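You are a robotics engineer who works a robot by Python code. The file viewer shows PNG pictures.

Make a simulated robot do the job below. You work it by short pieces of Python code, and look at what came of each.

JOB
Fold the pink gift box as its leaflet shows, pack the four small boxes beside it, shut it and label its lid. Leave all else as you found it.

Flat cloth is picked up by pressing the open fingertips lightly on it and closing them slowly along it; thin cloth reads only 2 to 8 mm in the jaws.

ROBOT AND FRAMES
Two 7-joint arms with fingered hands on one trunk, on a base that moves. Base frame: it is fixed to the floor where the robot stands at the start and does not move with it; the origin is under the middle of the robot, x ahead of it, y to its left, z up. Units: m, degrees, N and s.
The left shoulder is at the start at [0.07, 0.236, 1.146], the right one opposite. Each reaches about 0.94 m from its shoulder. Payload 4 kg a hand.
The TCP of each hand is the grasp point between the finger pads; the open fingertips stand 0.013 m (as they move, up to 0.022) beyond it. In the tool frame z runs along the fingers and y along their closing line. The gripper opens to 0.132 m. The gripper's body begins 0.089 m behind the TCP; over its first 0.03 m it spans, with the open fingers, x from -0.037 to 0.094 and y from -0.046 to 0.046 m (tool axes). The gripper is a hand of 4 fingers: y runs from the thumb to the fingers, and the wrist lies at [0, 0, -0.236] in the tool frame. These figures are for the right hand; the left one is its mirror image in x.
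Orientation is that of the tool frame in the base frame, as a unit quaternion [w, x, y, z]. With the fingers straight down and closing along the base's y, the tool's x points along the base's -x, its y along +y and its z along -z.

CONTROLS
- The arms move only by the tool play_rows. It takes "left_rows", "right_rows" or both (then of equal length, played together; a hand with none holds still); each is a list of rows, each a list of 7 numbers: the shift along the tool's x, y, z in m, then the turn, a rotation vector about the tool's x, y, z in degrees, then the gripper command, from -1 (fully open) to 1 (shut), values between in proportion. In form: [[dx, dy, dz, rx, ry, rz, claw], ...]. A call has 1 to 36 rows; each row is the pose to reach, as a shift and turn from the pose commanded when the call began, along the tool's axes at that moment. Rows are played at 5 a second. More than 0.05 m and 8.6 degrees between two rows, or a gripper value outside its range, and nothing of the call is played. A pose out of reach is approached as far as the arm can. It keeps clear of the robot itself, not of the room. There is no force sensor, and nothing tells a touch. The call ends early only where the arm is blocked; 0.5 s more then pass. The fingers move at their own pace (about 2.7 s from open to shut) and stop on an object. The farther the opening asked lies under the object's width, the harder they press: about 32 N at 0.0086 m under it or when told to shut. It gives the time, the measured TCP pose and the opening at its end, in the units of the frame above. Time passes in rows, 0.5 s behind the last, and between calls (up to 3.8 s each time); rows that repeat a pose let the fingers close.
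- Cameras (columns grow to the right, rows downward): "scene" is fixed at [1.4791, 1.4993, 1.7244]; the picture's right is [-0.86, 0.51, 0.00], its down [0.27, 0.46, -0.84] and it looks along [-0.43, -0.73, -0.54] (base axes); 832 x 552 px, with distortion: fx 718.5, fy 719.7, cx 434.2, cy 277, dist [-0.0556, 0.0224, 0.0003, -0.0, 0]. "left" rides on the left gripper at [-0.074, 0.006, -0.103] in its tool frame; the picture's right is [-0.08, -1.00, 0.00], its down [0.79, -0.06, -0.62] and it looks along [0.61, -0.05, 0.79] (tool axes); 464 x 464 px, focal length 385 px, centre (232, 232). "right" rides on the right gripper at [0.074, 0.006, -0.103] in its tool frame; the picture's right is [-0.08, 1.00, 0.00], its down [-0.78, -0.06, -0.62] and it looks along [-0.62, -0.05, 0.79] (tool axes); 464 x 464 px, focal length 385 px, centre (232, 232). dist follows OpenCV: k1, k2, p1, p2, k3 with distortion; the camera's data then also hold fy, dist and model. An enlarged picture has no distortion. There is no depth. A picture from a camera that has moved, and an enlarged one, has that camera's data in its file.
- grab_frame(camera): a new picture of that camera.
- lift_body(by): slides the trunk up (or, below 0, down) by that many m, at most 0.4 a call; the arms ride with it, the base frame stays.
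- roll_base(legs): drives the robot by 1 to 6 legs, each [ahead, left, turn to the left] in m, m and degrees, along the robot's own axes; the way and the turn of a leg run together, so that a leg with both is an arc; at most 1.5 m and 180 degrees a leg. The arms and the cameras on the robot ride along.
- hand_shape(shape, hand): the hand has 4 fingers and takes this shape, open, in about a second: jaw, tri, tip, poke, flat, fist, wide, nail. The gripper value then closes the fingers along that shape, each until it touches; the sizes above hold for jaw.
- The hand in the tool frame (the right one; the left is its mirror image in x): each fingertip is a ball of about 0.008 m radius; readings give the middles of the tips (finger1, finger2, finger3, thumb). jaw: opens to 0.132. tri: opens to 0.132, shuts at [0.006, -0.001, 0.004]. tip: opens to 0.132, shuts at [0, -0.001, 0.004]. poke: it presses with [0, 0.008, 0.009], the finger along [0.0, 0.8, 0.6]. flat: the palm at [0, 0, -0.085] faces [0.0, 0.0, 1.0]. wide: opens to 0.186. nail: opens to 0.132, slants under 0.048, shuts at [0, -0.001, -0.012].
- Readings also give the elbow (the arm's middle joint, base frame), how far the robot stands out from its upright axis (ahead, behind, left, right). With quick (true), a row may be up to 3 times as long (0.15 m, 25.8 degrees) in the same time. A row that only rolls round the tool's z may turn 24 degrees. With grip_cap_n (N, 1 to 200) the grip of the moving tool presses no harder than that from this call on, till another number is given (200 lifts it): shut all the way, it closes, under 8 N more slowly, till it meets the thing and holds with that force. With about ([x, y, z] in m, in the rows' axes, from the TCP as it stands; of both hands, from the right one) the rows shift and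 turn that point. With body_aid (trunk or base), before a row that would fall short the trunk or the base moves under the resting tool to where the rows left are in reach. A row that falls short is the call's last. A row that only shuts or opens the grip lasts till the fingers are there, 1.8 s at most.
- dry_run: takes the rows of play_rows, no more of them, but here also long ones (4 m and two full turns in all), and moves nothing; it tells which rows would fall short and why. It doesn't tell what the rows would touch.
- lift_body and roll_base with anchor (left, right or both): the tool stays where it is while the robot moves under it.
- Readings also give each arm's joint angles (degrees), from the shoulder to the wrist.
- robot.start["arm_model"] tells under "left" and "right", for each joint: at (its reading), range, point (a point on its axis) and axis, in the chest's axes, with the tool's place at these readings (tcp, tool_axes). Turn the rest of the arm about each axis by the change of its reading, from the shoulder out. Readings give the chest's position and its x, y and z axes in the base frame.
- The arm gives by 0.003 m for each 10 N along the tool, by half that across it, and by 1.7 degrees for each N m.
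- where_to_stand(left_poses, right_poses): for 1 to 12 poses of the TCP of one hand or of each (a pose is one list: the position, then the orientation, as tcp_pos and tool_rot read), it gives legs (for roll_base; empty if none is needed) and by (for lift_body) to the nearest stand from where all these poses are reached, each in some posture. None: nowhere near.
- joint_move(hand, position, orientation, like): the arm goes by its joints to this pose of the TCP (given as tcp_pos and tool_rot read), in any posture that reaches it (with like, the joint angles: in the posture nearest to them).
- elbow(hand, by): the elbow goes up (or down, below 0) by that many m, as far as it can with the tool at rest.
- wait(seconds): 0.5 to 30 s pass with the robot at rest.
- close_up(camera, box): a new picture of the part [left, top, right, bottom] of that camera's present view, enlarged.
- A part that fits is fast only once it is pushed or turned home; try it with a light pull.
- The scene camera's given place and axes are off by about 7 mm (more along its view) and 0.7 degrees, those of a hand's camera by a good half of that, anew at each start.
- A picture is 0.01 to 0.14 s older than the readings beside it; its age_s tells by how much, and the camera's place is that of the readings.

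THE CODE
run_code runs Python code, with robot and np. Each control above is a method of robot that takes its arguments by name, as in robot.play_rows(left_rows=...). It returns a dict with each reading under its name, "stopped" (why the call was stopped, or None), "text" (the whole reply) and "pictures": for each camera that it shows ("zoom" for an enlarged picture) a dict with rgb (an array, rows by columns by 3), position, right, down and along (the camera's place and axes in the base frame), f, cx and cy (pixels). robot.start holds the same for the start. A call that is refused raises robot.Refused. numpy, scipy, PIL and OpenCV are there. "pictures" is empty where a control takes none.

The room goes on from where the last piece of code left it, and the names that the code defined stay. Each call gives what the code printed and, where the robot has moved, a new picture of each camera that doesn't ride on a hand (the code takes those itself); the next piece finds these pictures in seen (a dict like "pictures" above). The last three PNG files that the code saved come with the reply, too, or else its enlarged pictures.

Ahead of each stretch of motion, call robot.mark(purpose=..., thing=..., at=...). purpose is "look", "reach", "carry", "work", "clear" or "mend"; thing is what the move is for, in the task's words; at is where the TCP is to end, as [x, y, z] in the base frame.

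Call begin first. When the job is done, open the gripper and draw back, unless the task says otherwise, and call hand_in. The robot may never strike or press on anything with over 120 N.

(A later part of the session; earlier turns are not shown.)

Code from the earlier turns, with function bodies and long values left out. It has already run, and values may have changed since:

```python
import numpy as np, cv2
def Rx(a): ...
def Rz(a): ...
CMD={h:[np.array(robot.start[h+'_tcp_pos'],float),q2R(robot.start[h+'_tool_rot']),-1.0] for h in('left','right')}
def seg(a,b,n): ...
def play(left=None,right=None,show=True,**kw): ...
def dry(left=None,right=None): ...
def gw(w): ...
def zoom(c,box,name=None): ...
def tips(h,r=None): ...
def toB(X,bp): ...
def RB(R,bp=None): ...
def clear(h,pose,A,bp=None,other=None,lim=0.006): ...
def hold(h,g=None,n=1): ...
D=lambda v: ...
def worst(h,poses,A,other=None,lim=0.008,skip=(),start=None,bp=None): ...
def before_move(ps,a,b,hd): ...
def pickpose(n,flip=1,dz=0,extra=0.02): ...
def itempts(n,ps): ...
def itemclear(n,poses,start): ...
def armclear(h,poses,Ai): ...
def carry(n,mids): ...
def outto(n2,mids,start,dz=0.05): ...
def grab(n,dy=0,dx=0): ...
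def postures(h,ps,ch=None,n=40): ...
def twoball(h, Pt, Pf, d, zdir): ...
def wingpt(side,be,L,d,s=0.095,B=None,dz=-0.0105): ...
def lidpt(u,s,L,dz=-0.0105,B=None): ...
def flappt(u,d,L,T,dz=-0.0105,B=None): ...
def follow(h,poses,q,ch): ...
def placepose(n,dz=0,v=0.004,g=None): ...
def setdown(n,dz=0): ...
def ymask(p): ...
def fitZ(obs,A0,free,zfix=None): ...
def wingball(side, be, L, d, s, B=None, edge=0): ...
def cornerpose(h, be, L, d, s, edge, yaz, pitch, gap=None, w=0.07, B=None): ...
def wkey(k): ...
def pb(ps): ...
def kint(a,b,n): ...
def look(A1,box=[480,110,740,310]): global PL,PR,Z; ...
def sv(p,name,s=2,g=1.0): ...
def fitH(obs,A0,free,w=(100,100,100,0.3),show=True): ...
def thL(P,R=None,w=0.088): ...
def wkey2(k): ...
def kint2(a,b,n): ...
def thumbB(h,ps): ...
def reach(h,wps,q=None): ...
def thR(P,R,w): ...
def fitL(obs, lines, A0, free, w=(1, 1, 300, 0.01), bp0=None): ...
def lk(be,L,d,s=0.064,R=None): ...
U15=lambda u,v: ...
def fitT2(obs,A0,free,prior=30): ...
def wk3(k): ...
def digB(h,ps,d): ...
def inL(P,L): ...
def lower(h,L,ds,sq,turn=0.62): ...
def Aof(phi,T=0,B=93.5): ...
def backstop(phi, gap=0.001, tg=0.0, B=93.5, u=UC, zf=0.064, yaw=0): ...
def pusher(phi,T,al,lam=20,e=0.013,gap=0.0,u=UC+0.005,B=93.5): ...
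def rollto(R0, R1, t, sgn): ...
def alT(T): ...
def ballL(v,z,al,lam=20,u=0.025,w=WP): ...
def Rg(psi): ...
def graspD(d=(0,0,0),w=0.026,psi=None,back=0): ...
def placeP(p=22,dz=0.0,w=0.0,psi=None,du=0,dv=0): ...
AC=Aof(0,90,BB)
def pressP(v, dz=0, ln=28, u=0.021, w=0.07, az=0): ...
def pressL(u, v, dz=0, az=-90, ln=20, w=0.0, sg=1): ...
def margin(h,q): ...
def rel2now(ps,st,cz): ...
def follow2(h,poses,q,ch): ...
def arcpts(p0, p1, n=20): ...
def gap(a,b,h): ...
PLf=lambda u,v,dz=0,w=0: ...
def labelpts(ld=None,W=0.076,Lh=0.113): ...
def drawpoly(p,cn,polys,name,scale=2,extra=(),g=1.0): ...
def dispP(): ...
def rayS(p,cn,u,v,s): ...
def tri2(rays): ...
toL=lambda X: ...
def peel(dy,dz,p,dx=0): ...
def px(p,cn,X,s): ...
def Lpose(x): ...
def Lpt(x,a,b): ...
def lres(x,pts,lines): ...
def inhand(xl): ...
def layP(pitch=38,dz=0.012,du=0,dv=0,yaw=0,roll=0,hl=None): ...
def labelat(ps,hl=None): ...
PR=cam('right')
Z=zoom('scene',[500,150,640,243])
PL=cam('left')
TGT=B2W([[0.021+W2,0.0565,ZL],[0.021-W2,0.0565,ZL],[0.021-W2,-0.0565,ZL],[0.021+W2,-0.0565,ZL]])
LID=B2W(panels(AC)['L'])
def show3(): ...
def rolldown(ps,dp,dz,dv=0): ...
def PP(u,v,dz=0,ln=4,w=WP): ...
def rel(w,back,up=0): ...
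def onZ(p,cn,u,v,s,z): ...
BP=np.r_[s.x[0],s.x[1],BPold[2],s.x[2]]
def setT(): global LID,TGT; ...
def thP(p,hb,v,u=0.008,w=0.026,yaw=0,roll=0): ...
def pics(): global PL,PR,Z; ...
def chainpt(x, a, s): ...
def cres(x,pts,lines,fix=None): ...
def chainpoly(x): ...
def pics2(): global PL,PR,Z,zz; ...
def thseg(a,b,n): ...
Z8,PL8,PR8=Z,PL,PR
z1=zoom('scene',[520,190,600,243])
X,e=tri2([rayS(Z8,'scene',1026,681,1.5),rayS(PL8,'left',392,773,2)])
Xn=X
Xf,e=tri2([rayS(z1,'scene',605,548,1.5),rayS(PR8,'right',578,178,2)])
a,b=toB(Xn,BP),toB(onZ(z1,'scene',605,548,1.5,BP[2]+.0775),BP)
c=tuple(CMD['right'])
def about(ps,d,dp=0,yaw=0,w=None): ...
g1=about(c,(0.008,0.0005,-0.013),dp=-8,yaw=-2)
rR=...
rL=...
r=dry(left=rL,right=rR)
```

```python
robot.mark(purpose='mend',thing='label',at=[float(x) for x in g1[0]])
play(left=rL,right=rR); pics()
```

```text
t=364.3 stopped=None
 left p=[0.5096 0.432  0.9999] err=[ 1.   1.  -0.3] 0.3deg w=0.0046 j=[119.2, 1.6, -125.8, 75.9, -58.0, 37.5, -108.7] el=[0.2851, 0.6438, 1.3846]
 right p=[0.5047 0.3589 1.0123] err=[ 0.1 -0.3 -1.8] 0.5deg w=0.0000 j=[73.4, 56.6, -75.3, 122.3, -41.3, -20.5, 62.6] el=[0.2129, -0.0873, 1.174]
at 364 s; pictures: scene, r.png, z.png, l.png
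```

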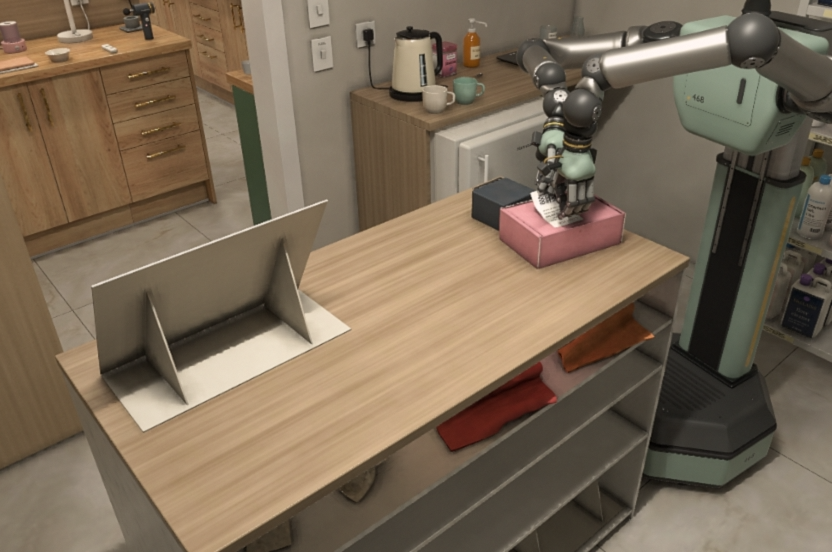

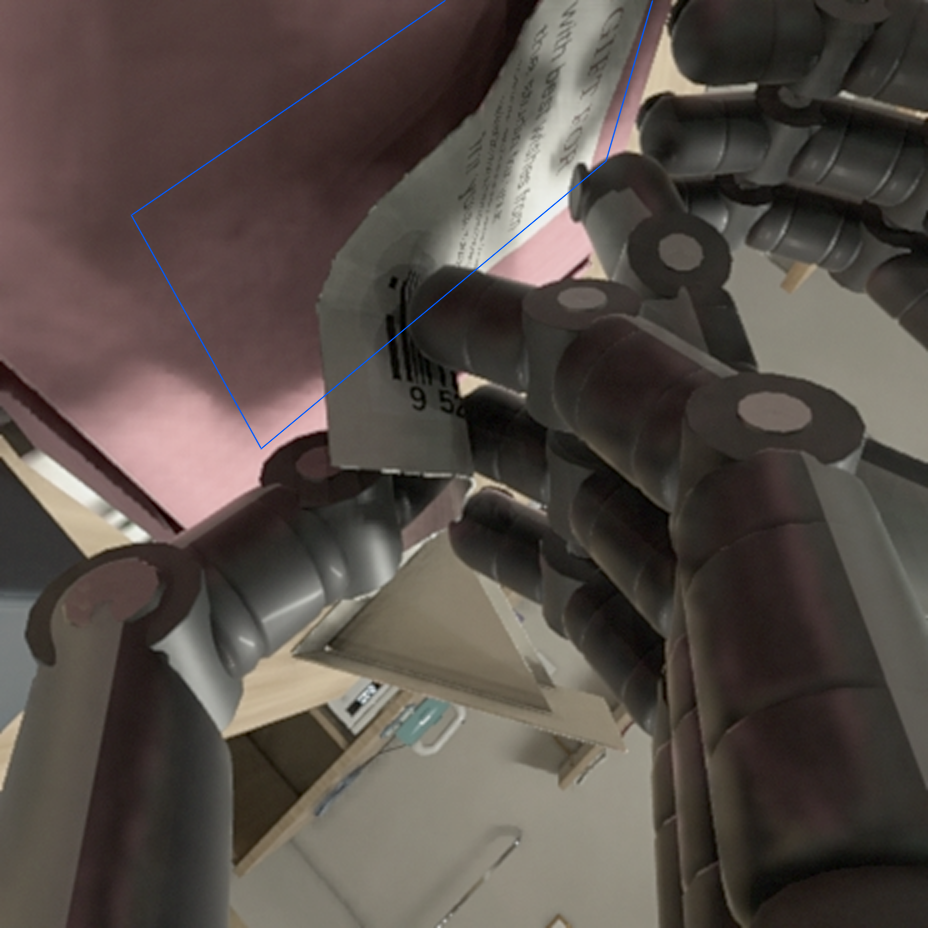

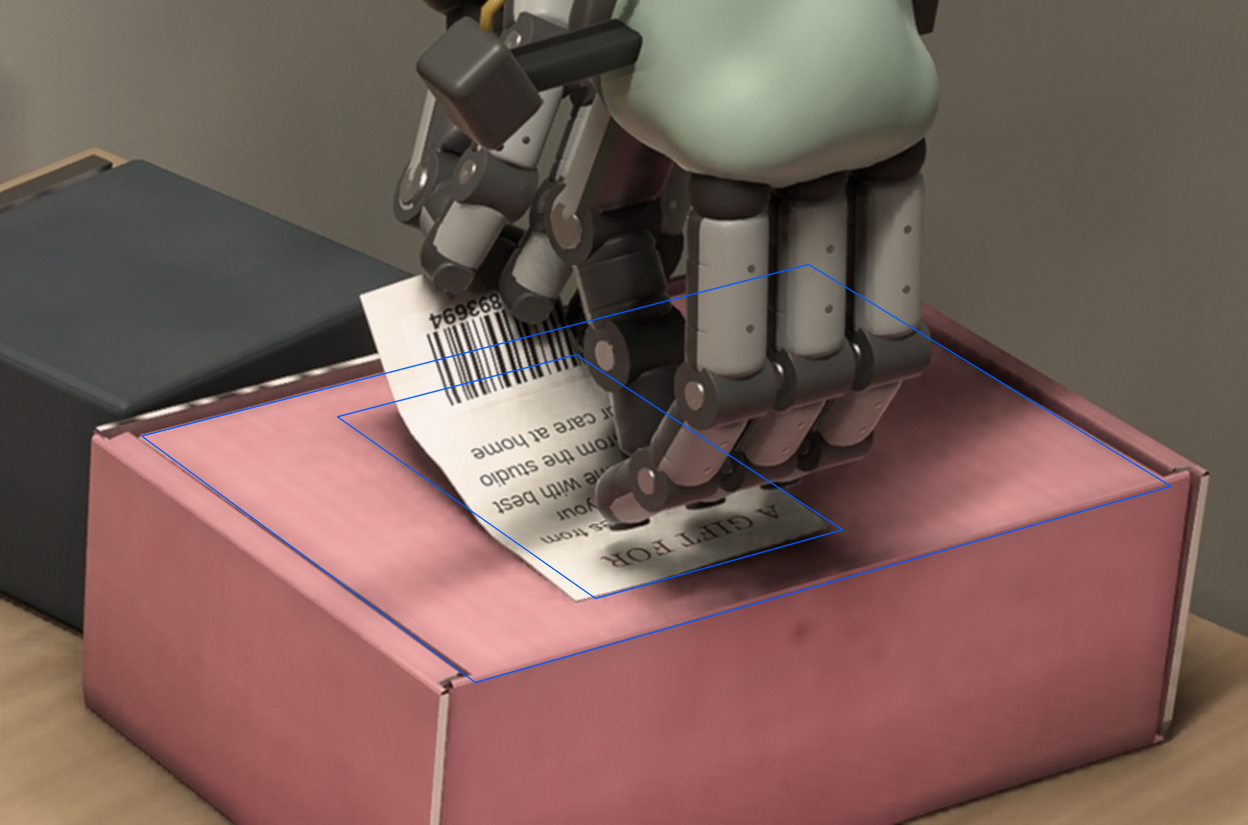

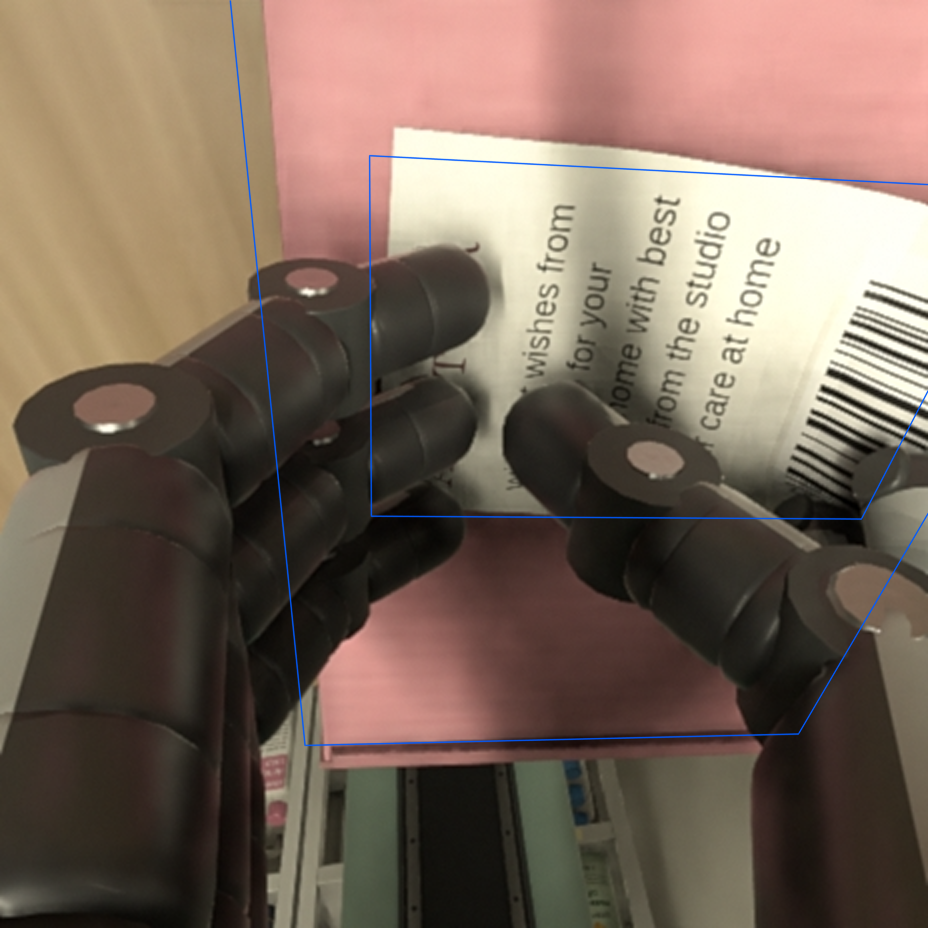

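```python
z1=zoom('scene',[535,205,605,251]); drawpoly(z1,'scene',[TGT,LID],'z.png',1.5,g=0.6)
X,e=tri2([rayS(Z,'scene',576,601,1.5),rayS(PL,'left',394,128,2)]); print('far rear',np.round(toB(X,BP),4),e)
print('near rear',np.round(toB(onZ(Z,'scene',828,532,1.5,BP[2]+.0785),BP),4))
f=lambda u,v,z=.0775:toB(onZ(PL,'left',u,v,2,BP[2]+z),BP)[:2]
def ang2(a,b): return round(float(np.degrees(np.arctan2(*(b-a)[::-1]))),2)
print('left cam: hinge',f(263,0),f(283,250),f(327,745),ang2(f(327,745),f(263,0)),'rear edge',f(394,128),f(387,255),f(377,385),ang2(f(377,385),f(394,128)),'far edge',ang2(f(600,146),f(394,128)),'near lid edge',f(332,748),f(745,741))
```

```text
far rear [0.0615 0.0519 0.0769] [np.float64(0.4), np.float64(0.4)]
near rear [-0.0141  0.0547  0.0785]
left cam: hinge [0.0781 0.0702] [0.0414 0.0701] [-0.1078  0.0684] 0.55 rear edge [0.062  0.0517] [0.0412 0.0526] [0.0149 0.0542] -3.13 far edge 88.26 near lid edge [-0.1094  0.0671] [-0.1109 -0.0583]
at 364 s; pictures: z.png
```

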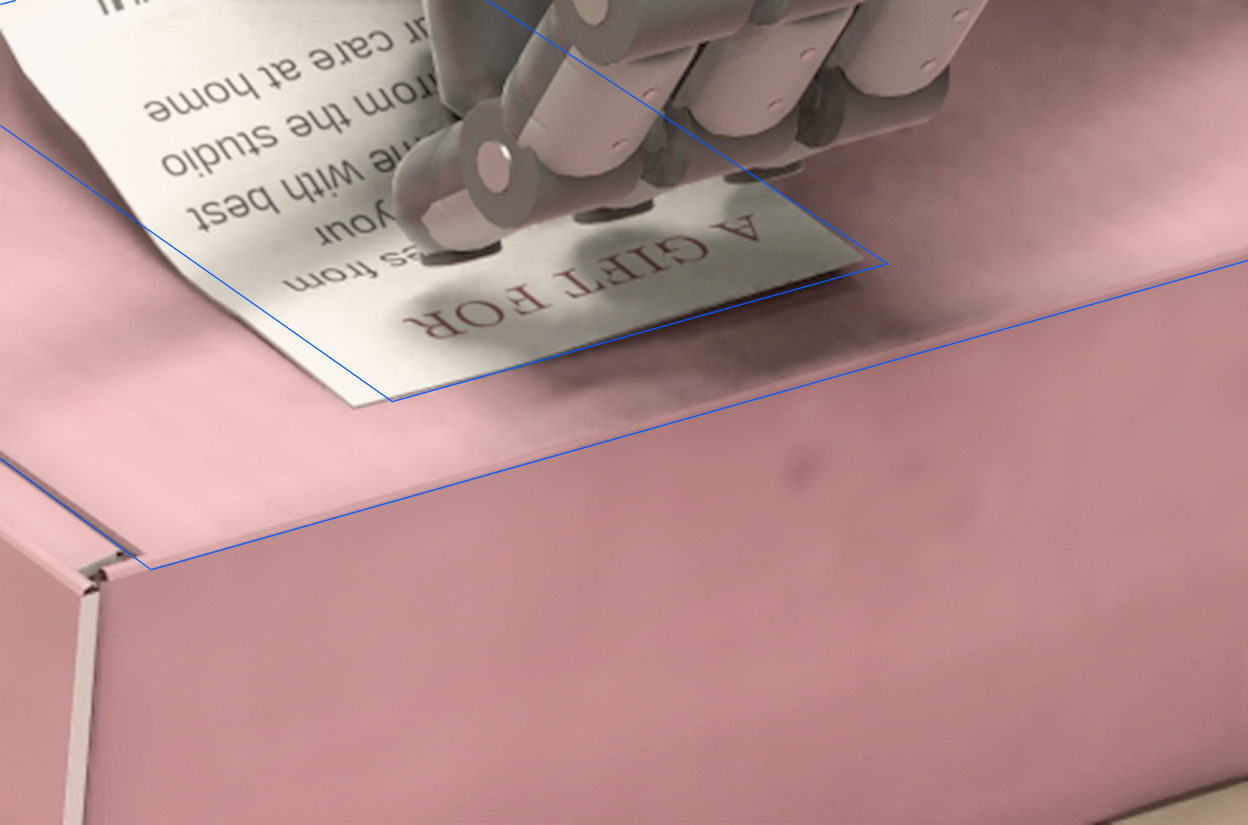

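```python
c=tuple(CMD['right']); g2=about(c,(-0.0003,0.001,-0.001),dp=-3,yaw=2.2)
rR=seg(c,g2,2)
rL=[PP(0.021,0.0455,0.009,ln=3.5),PP(0.021,0.045,0.005,ln=3),PP(0.021,0.045,0.002,ln=2)]
print(clear('left',PP(0.021,0.045,-0.004,ln=1),{},other=g2,lim=0.03))
robot.mark(purpose='mend',thing='label',at=[float(x) for x in rL[-1][0]])
play(left=rL,right=rR); pics(); print([np.round(toB(t,BP),4) for t in tips('left')])
```

```text
['th/other 7', 'thtip/other 29', 'palm/other 25']
t=365.3 stopped=None
 left p=[0.5075 0.4304 0.9887] err=[-1.   0.5 -0.1] 0.4deg w=0.0046 j=[118.5, -0.3, -126.6, 75.1, -58.8, 37.1, -108.0] el=[0.2856, 0.6353, 1.3811]
 right p=[0.5039 0.3587 1.0114] err=[-0.6 -1.3 -1.6] 0.4deg w=0.0000 j=[71.1, 58.2, -74.8, 121.2, -36.8, -16.2, 59.0] el=[0.201, -0.0933, 1.1721]
[array([0.0433, 0.0457, 0.0873]), array([0.0204, 0.0459, 0.0883]), array([-0.0029,  0.0456,  0.0885]), array([0.0208, 0.0246, 0.0912])]
at 365 s; pictures: scene, r.png, z.png, l.png
```

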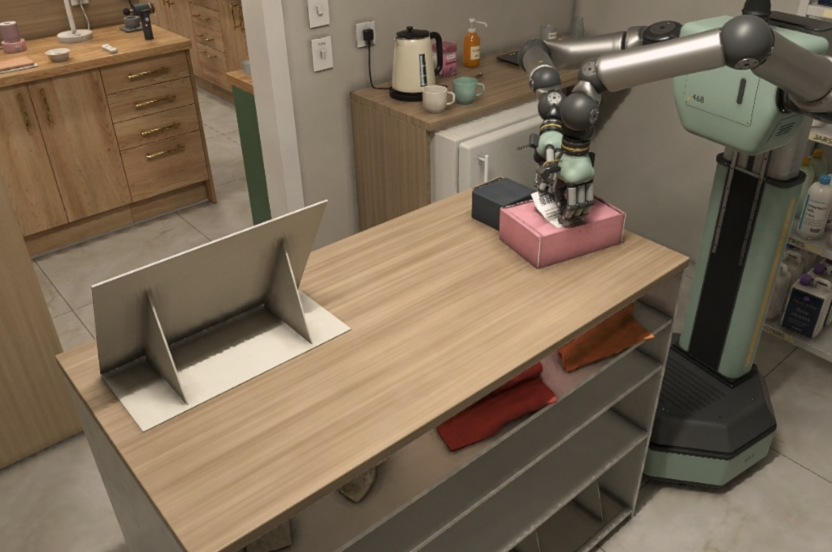

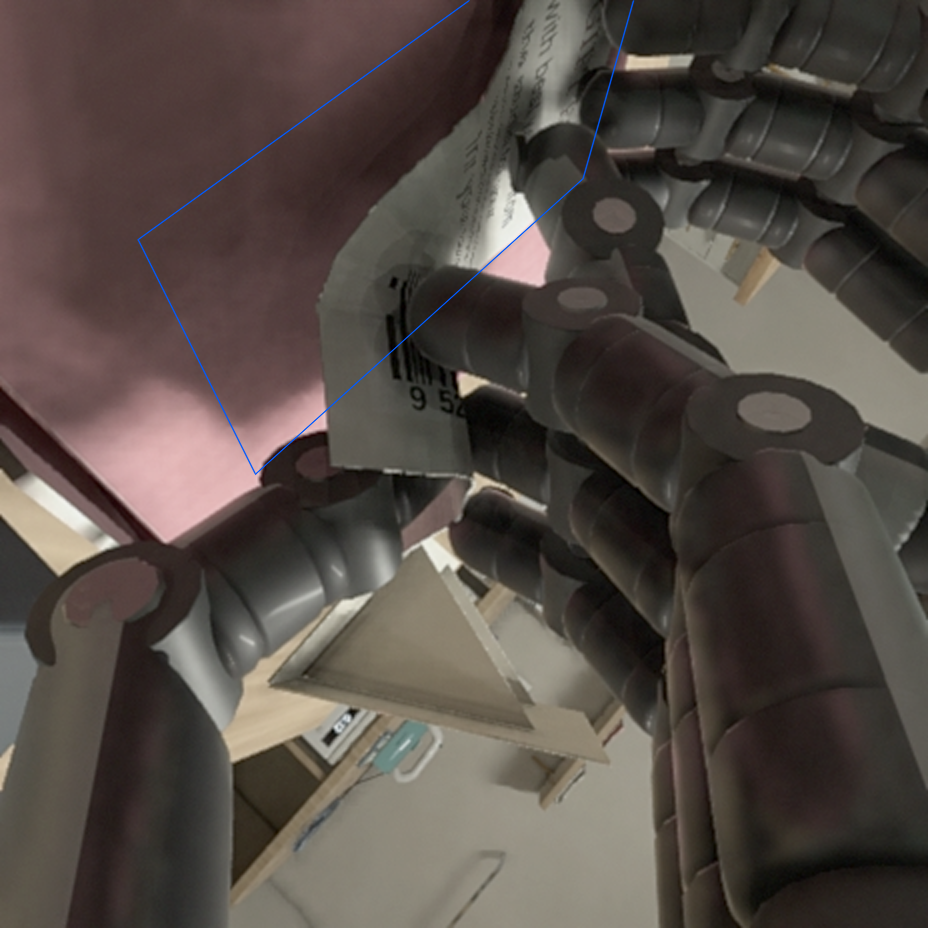

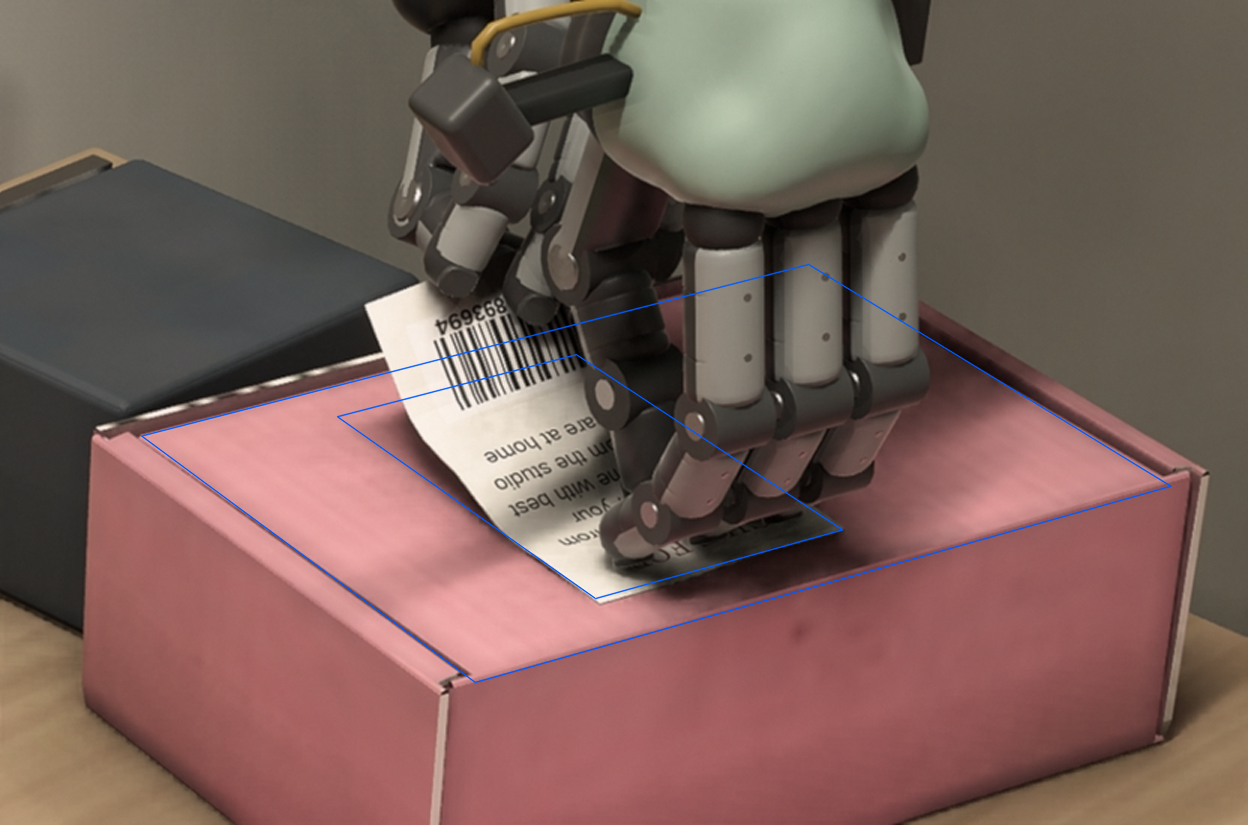

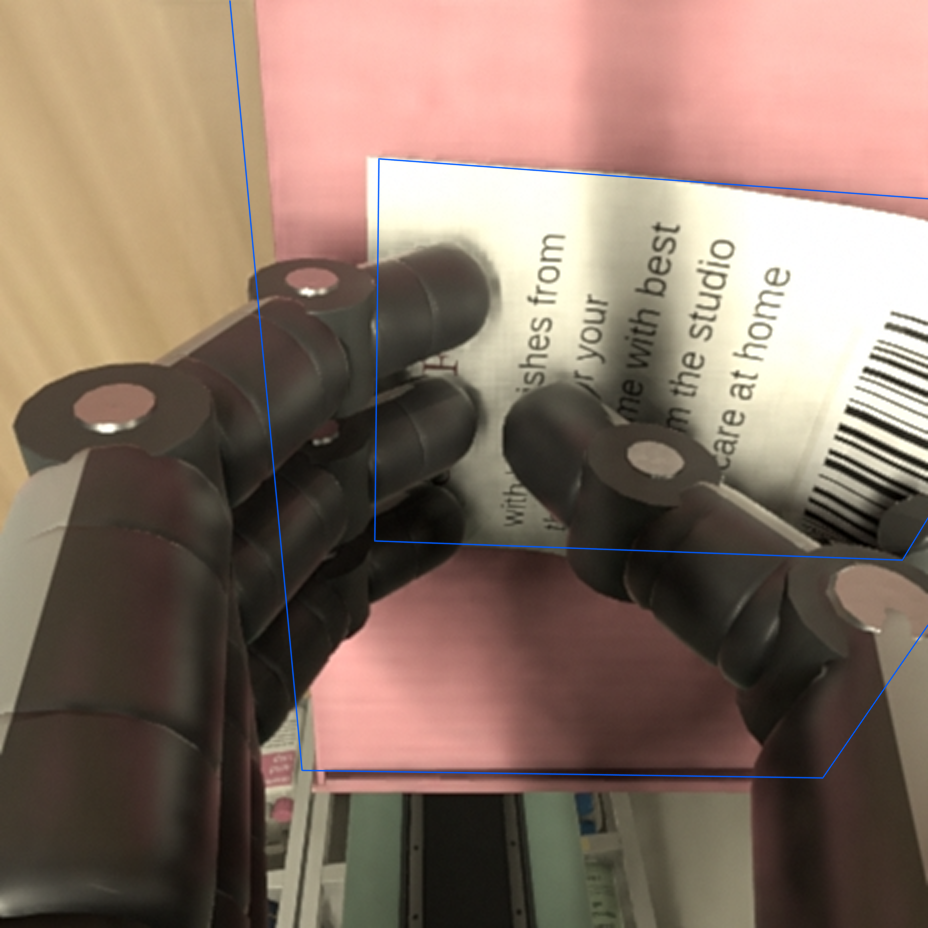

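```python
c=tuple(CMD['right']); g3=about(c,(0,-0.001,0)); nv=g3[1][:,1]
rL=[PP(0.021,0.0445,0.0005,ln=1.5),PP(0.021,0.044,-0.002,ln=1),PP(0.021,0.044,-0.004,ln=1),PP(0.021,0.044,-0.0055,ln=1)]
rR=[g3]*5+[(g3[0]-D((0,0.0005,0)),g3[1],gw(0.008)),(g3[0]-D((0,0.001,0)),g3[1],gw(0.012))]
print(clear('left',rL[-1],{},other=rR[-1],lim=0.03))
robot.mark(purpose='work',thing='label',at=[float(x) for x in rL[-1][0]])
play(left=rL,right=rR); pics(); print([np.round(toB(t,BP),4) for t in tips('left')],[np.round(toB(t,BP),4) for t in tips('right')])
```

```text
['th/other 4', 'thtip/other 30', 'palm/other 23']
t=367.9 stopped=None
 left p=[0.5085 0.4313 0.986 ] err=[0.  2.5 4.8] 0.3deg w=0.0038 j=[118.2, -1.6, -127.3, 73.9, -59.2, 37.4, -108.5] el=[0.286, 0.6248, 1.3761]
 right p=[0.503  0.3575 1.0111] err=[-1.4 -0.5 -1.9] 0.3deg w=0.0163 j=[71.1, 58.4, -74.8, 121.2, -36.8, -15.9, 58.9] el=[0.1998, -0.0946, 1.1705]
[array([0.0441, 0.0467, 0.0856]), array([0.0212, 0.0453, 0.0853]), array([-0.0024,  0.0455,  0.0866]), array([0.0205, 0.0254, 0.087 ])] [array([-0.0002, -0.0183,  0.1126]), array([ 0.0193, -0.0249,  0.1232]), array([ 0.0398, -0.0304,  0.1331]), array([ 0.0229, -0.0482,  0.1009])]
at 368 s; pictures: scene, r.png, z.png, l.png
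```

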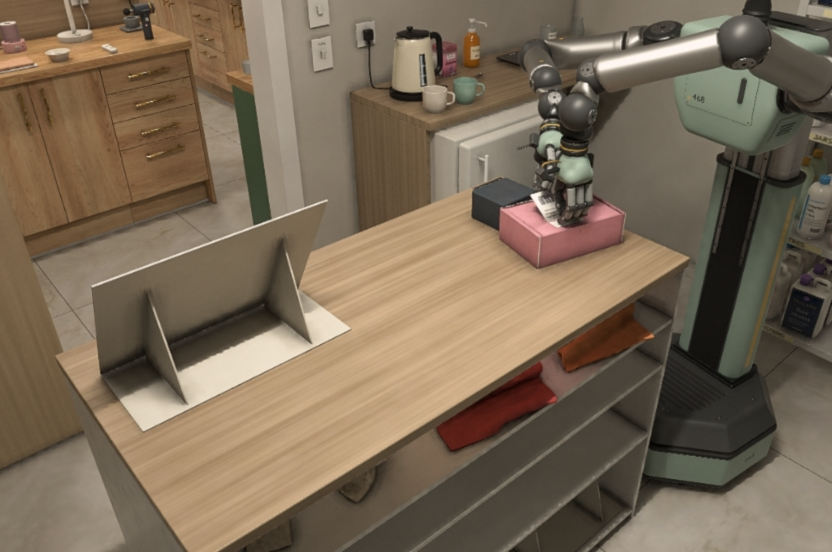

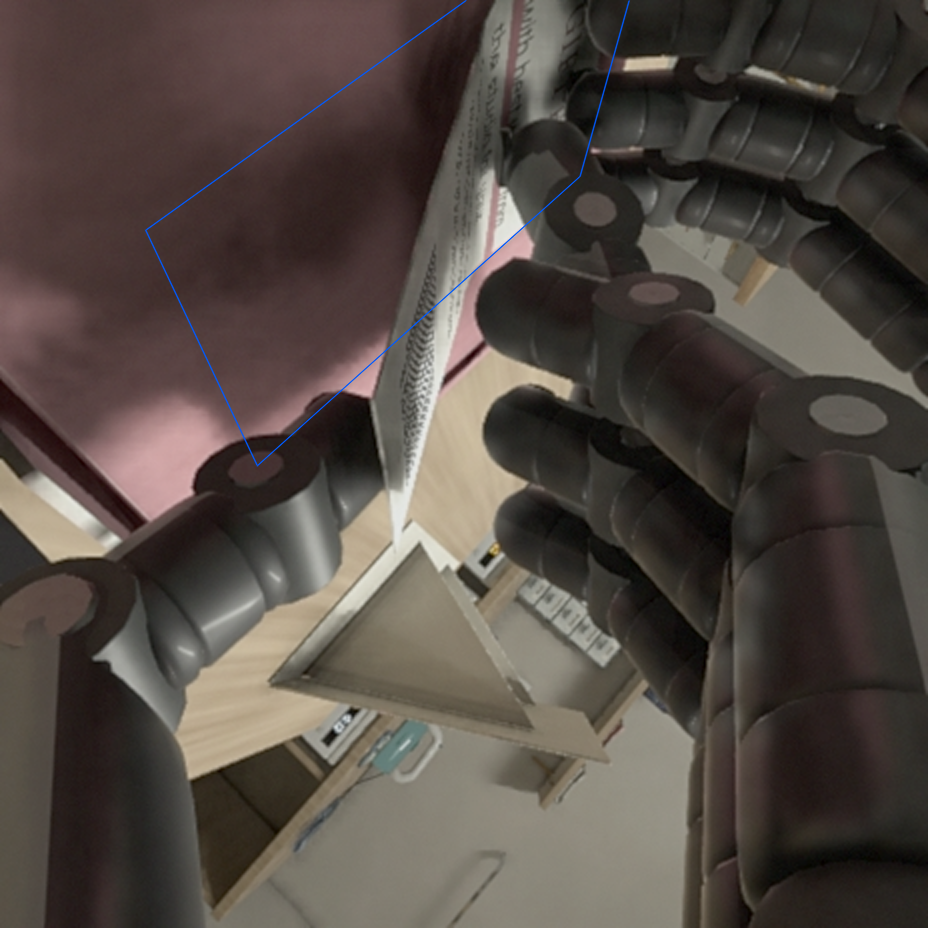

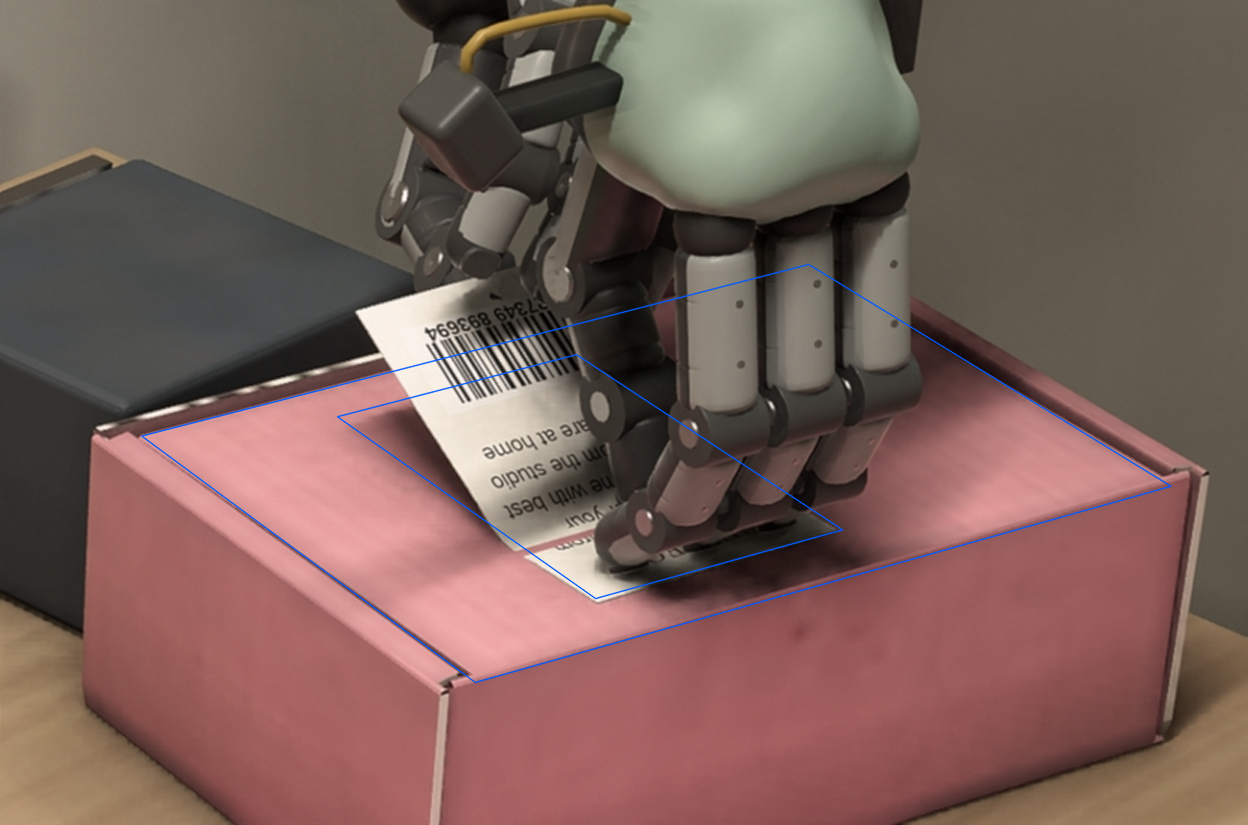

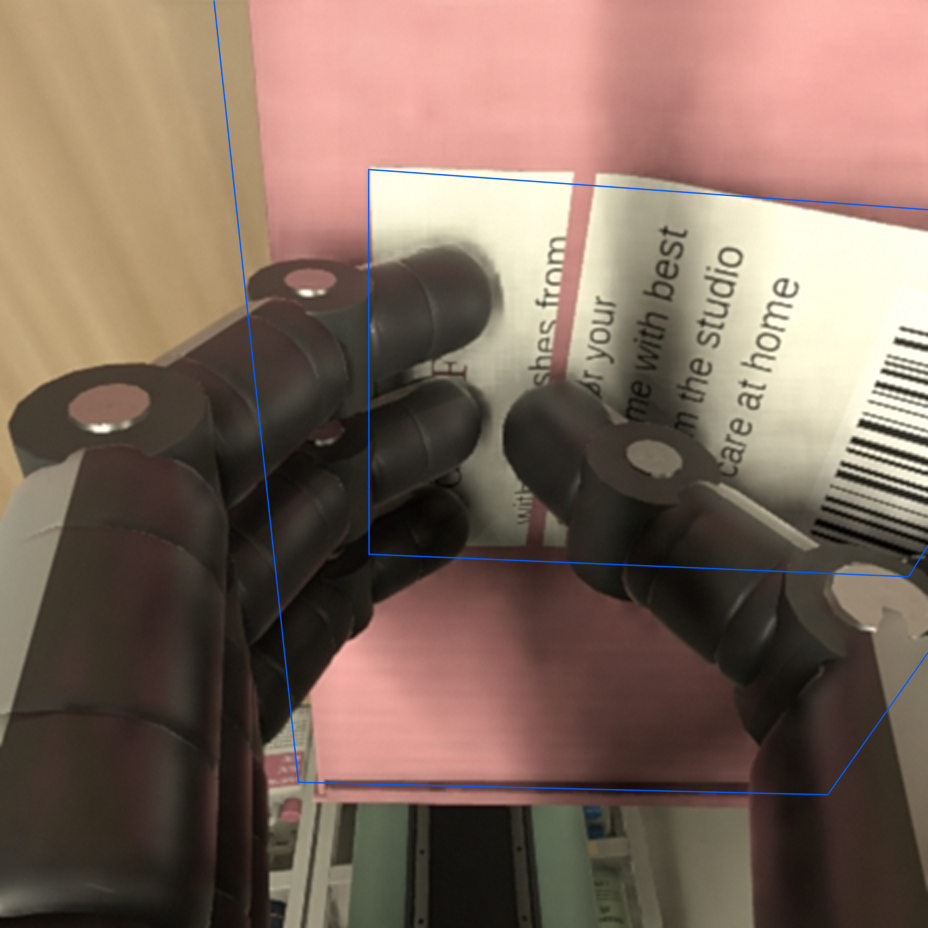

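```python
c=tuple(CMD['right'])
rR=[about(c,(0,-0.003,-0.001),1),about(c,(0,-0.007,-0.0025),3),about(c,(0,-0.011,-0.004),5),about(c,(0,-0.015,-0.005),7)]
print(worst('right',rR,AC,other=tuple(CMD['left']),lim=0.015))
robot.mark(purpose='clear',thing='label',at=[float(x) for x in rR[-1][0]])
play(right=rR); pics(); print([np.round(toB(t,BP),4) for t in tips('left')],[np.round(toB(t,BP),4) for t in tips('right')])
```

```text
{'f1/other': (14.0, -0.8), 'f1tip/other': (10.0, -0.8), 'f2/other': (8.0, -0.8), 'f2tip/other': (5.0, -0.8)}
t=369.7 stopped=None
 left p=[0.5089 0.4297 0.9846] err=[0.4 0.9 3.4] 0.1deg w=0.0055 j=[118.2, -1.6, -127.2, 74.1, -59.1, 37.2, -108.3] el=[0.286, 0.6248, 1.3761]
 right p=[0.5041 0.3436 1.0077] err=[ 0.5  0.3 -0.6] 0.2deg w=0.0124 j=[74.9, 57.1, -75.1, 121.1, -45.5, -17.6, 60.9] el=[0.2114, -0.09, 1.1804]
[array([0.0446, 0.0451, 0.0843]), array([0.0211, 0.0454, 0.0841]), array([-0.0009,  0.0446,  0.0844]), array([0.0212, 0.0229, 0.0865])] [array([ 0.0009, -0.0323,  0.108 ]), array([ 0.0226, -0.0368,  0.1174]), array([ 0.0419, -0.0421,  0.1282]), array([ 0.0245, -0.0621,  0.1009])]
at 370 s; pictures: scene, r.png, z.png, l.png
```

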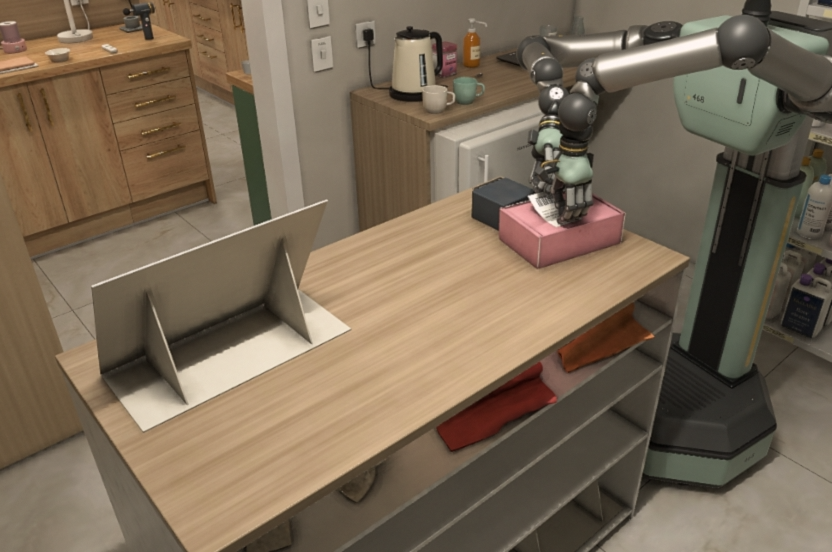

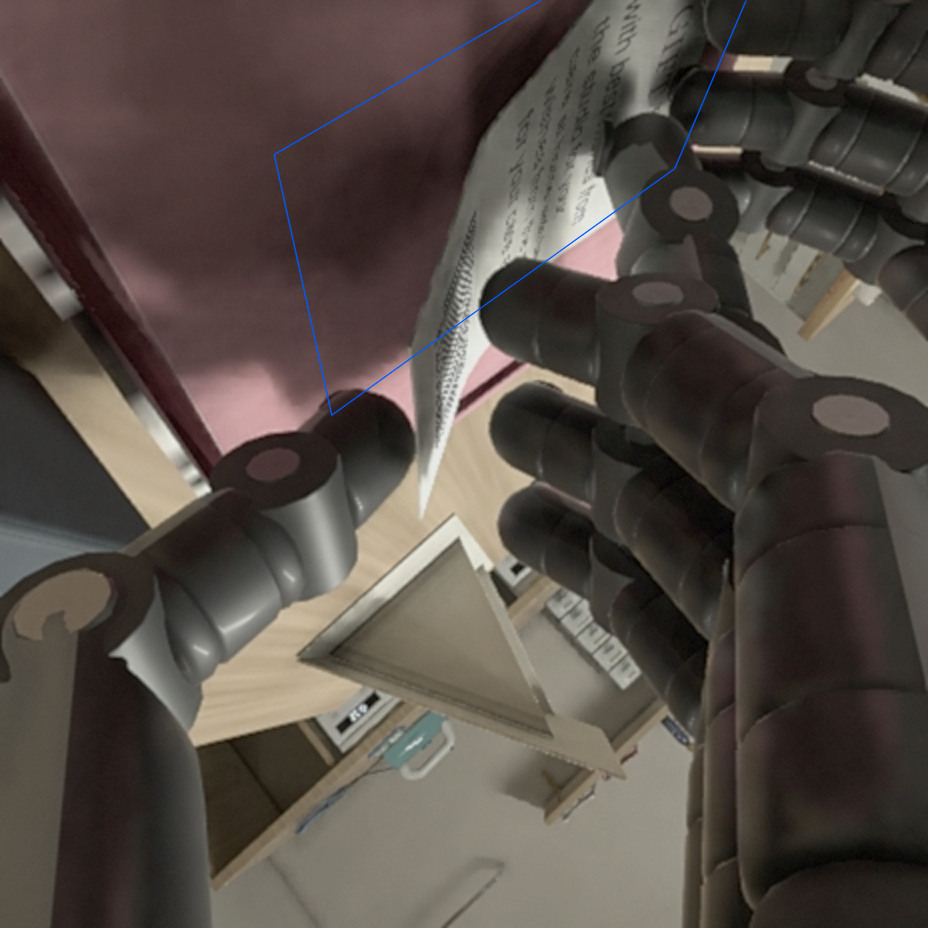

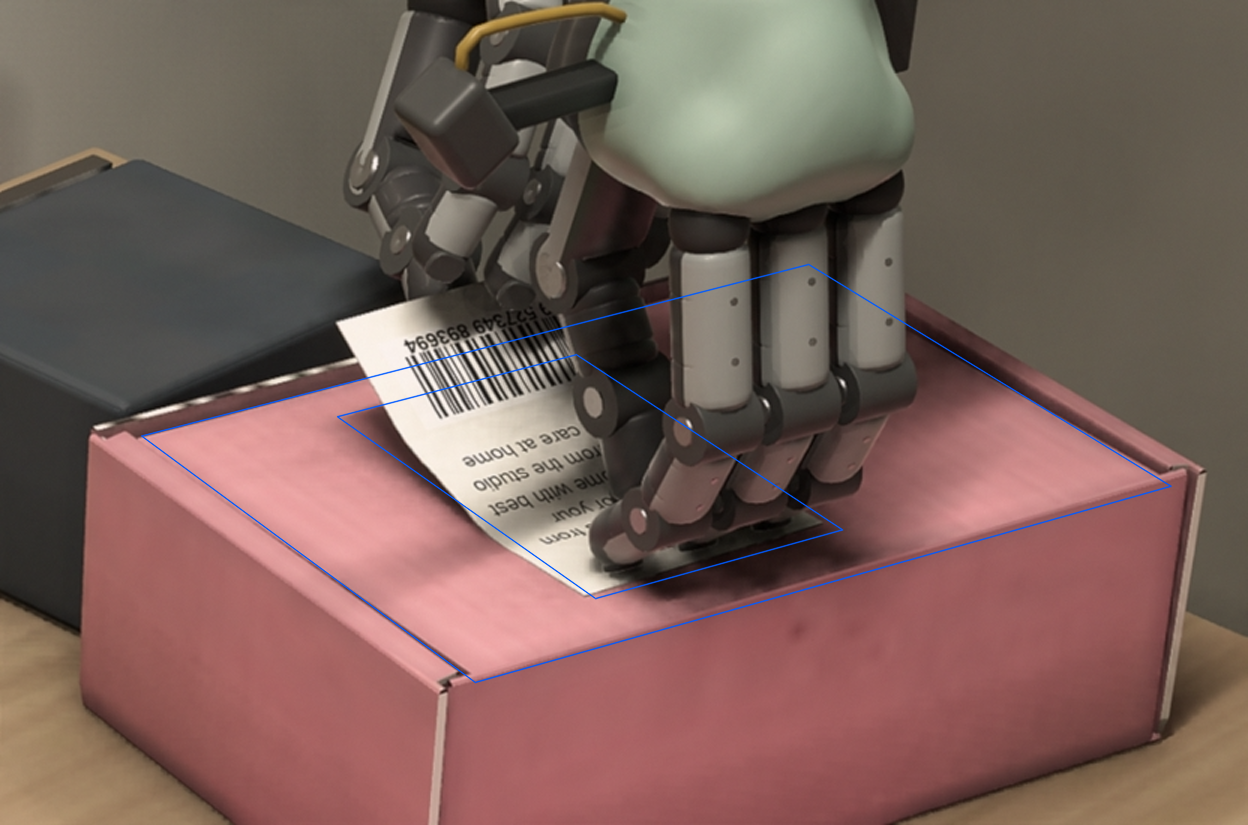

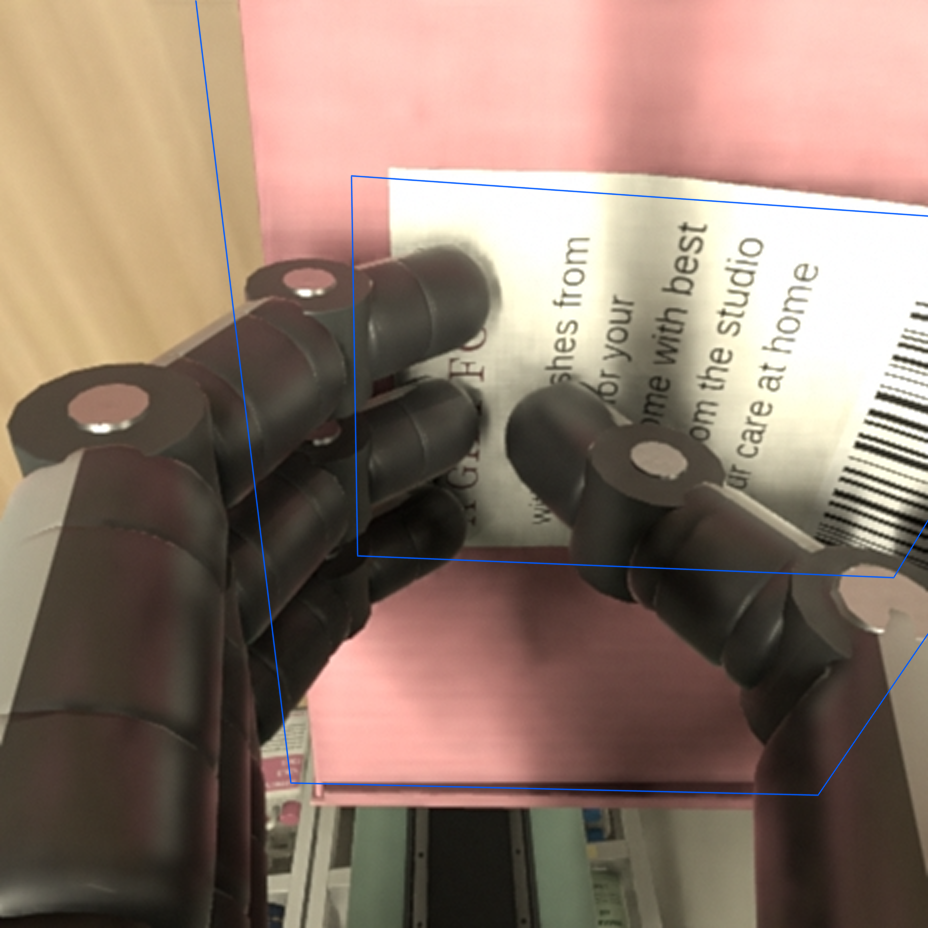

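```python
f=lambda u,v,z=.0775:toB(onZ(PL,'left',u,v,2,BP[2]+z),BP)[:2]
print('hinge',f(240,0),f(262,250),f(321,785),ang2(f(321,785),f(240,0)),'rear edge',f(389,168),f(400,385),ang2(f(400,385),f(389,168)),'far edge',ang2(f(600,173),f(389,168)),'near edge',ang2(f(565,546),f(468,547)),f(468,547),'near lid edge',f(326,785),f(750,790),ang2(f(750,790),f(326,785)))
c=tuple(CMD['right'])
rR=[about(c,(0,-0.005,0),0),about(c,(-0.001,-0.013,0.001),0),about(c,(-0.003,-0.024,0.004),0,w=0.018)]
print(worst('right',rR,AC,other=tuple(CMD['left']),lim=0.015))
robot.mark(purpose='clear',thing='label',at=[float(x) for x in rR[-1][0]])
play(right=rR); pics()
```

```text
hinge [0.0785 0.0692] [0.0455 0.0693] [-0.1083  0.0665] 0.82 rear edge [0.0591 0.0502] [0.0227 0.0478] 3.77 far edge 92.63 near edge 94.13 [-0.0153  0.0331] near lid edge [-0.1083  0.0651] [-0.1057 -0.0538] 91.23
{}
t=370.8 stopped=None
 left p=[0.5089 0.4296 0.9846] err=[0.4 0.8 3.4] 0.2deg w=0.0042 j=[118.2, -1.6, -127.2, 74.1, -59.0, 37.2, -108.3] el=[0.286, 0.6248, 1.3761]
 right p=[0.4991 0.3183 1.0109] err=[-0.3 -1.2 -1.4] 0.2deg w=0.0173 j=[74.5, 61.1, -74.1, 122.3, -45.3, -14.9, 59.7] el=[0.1937, -0.103, 1.1862]
at 371 s; pictures: scene, r.png, z.png, l.png
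```

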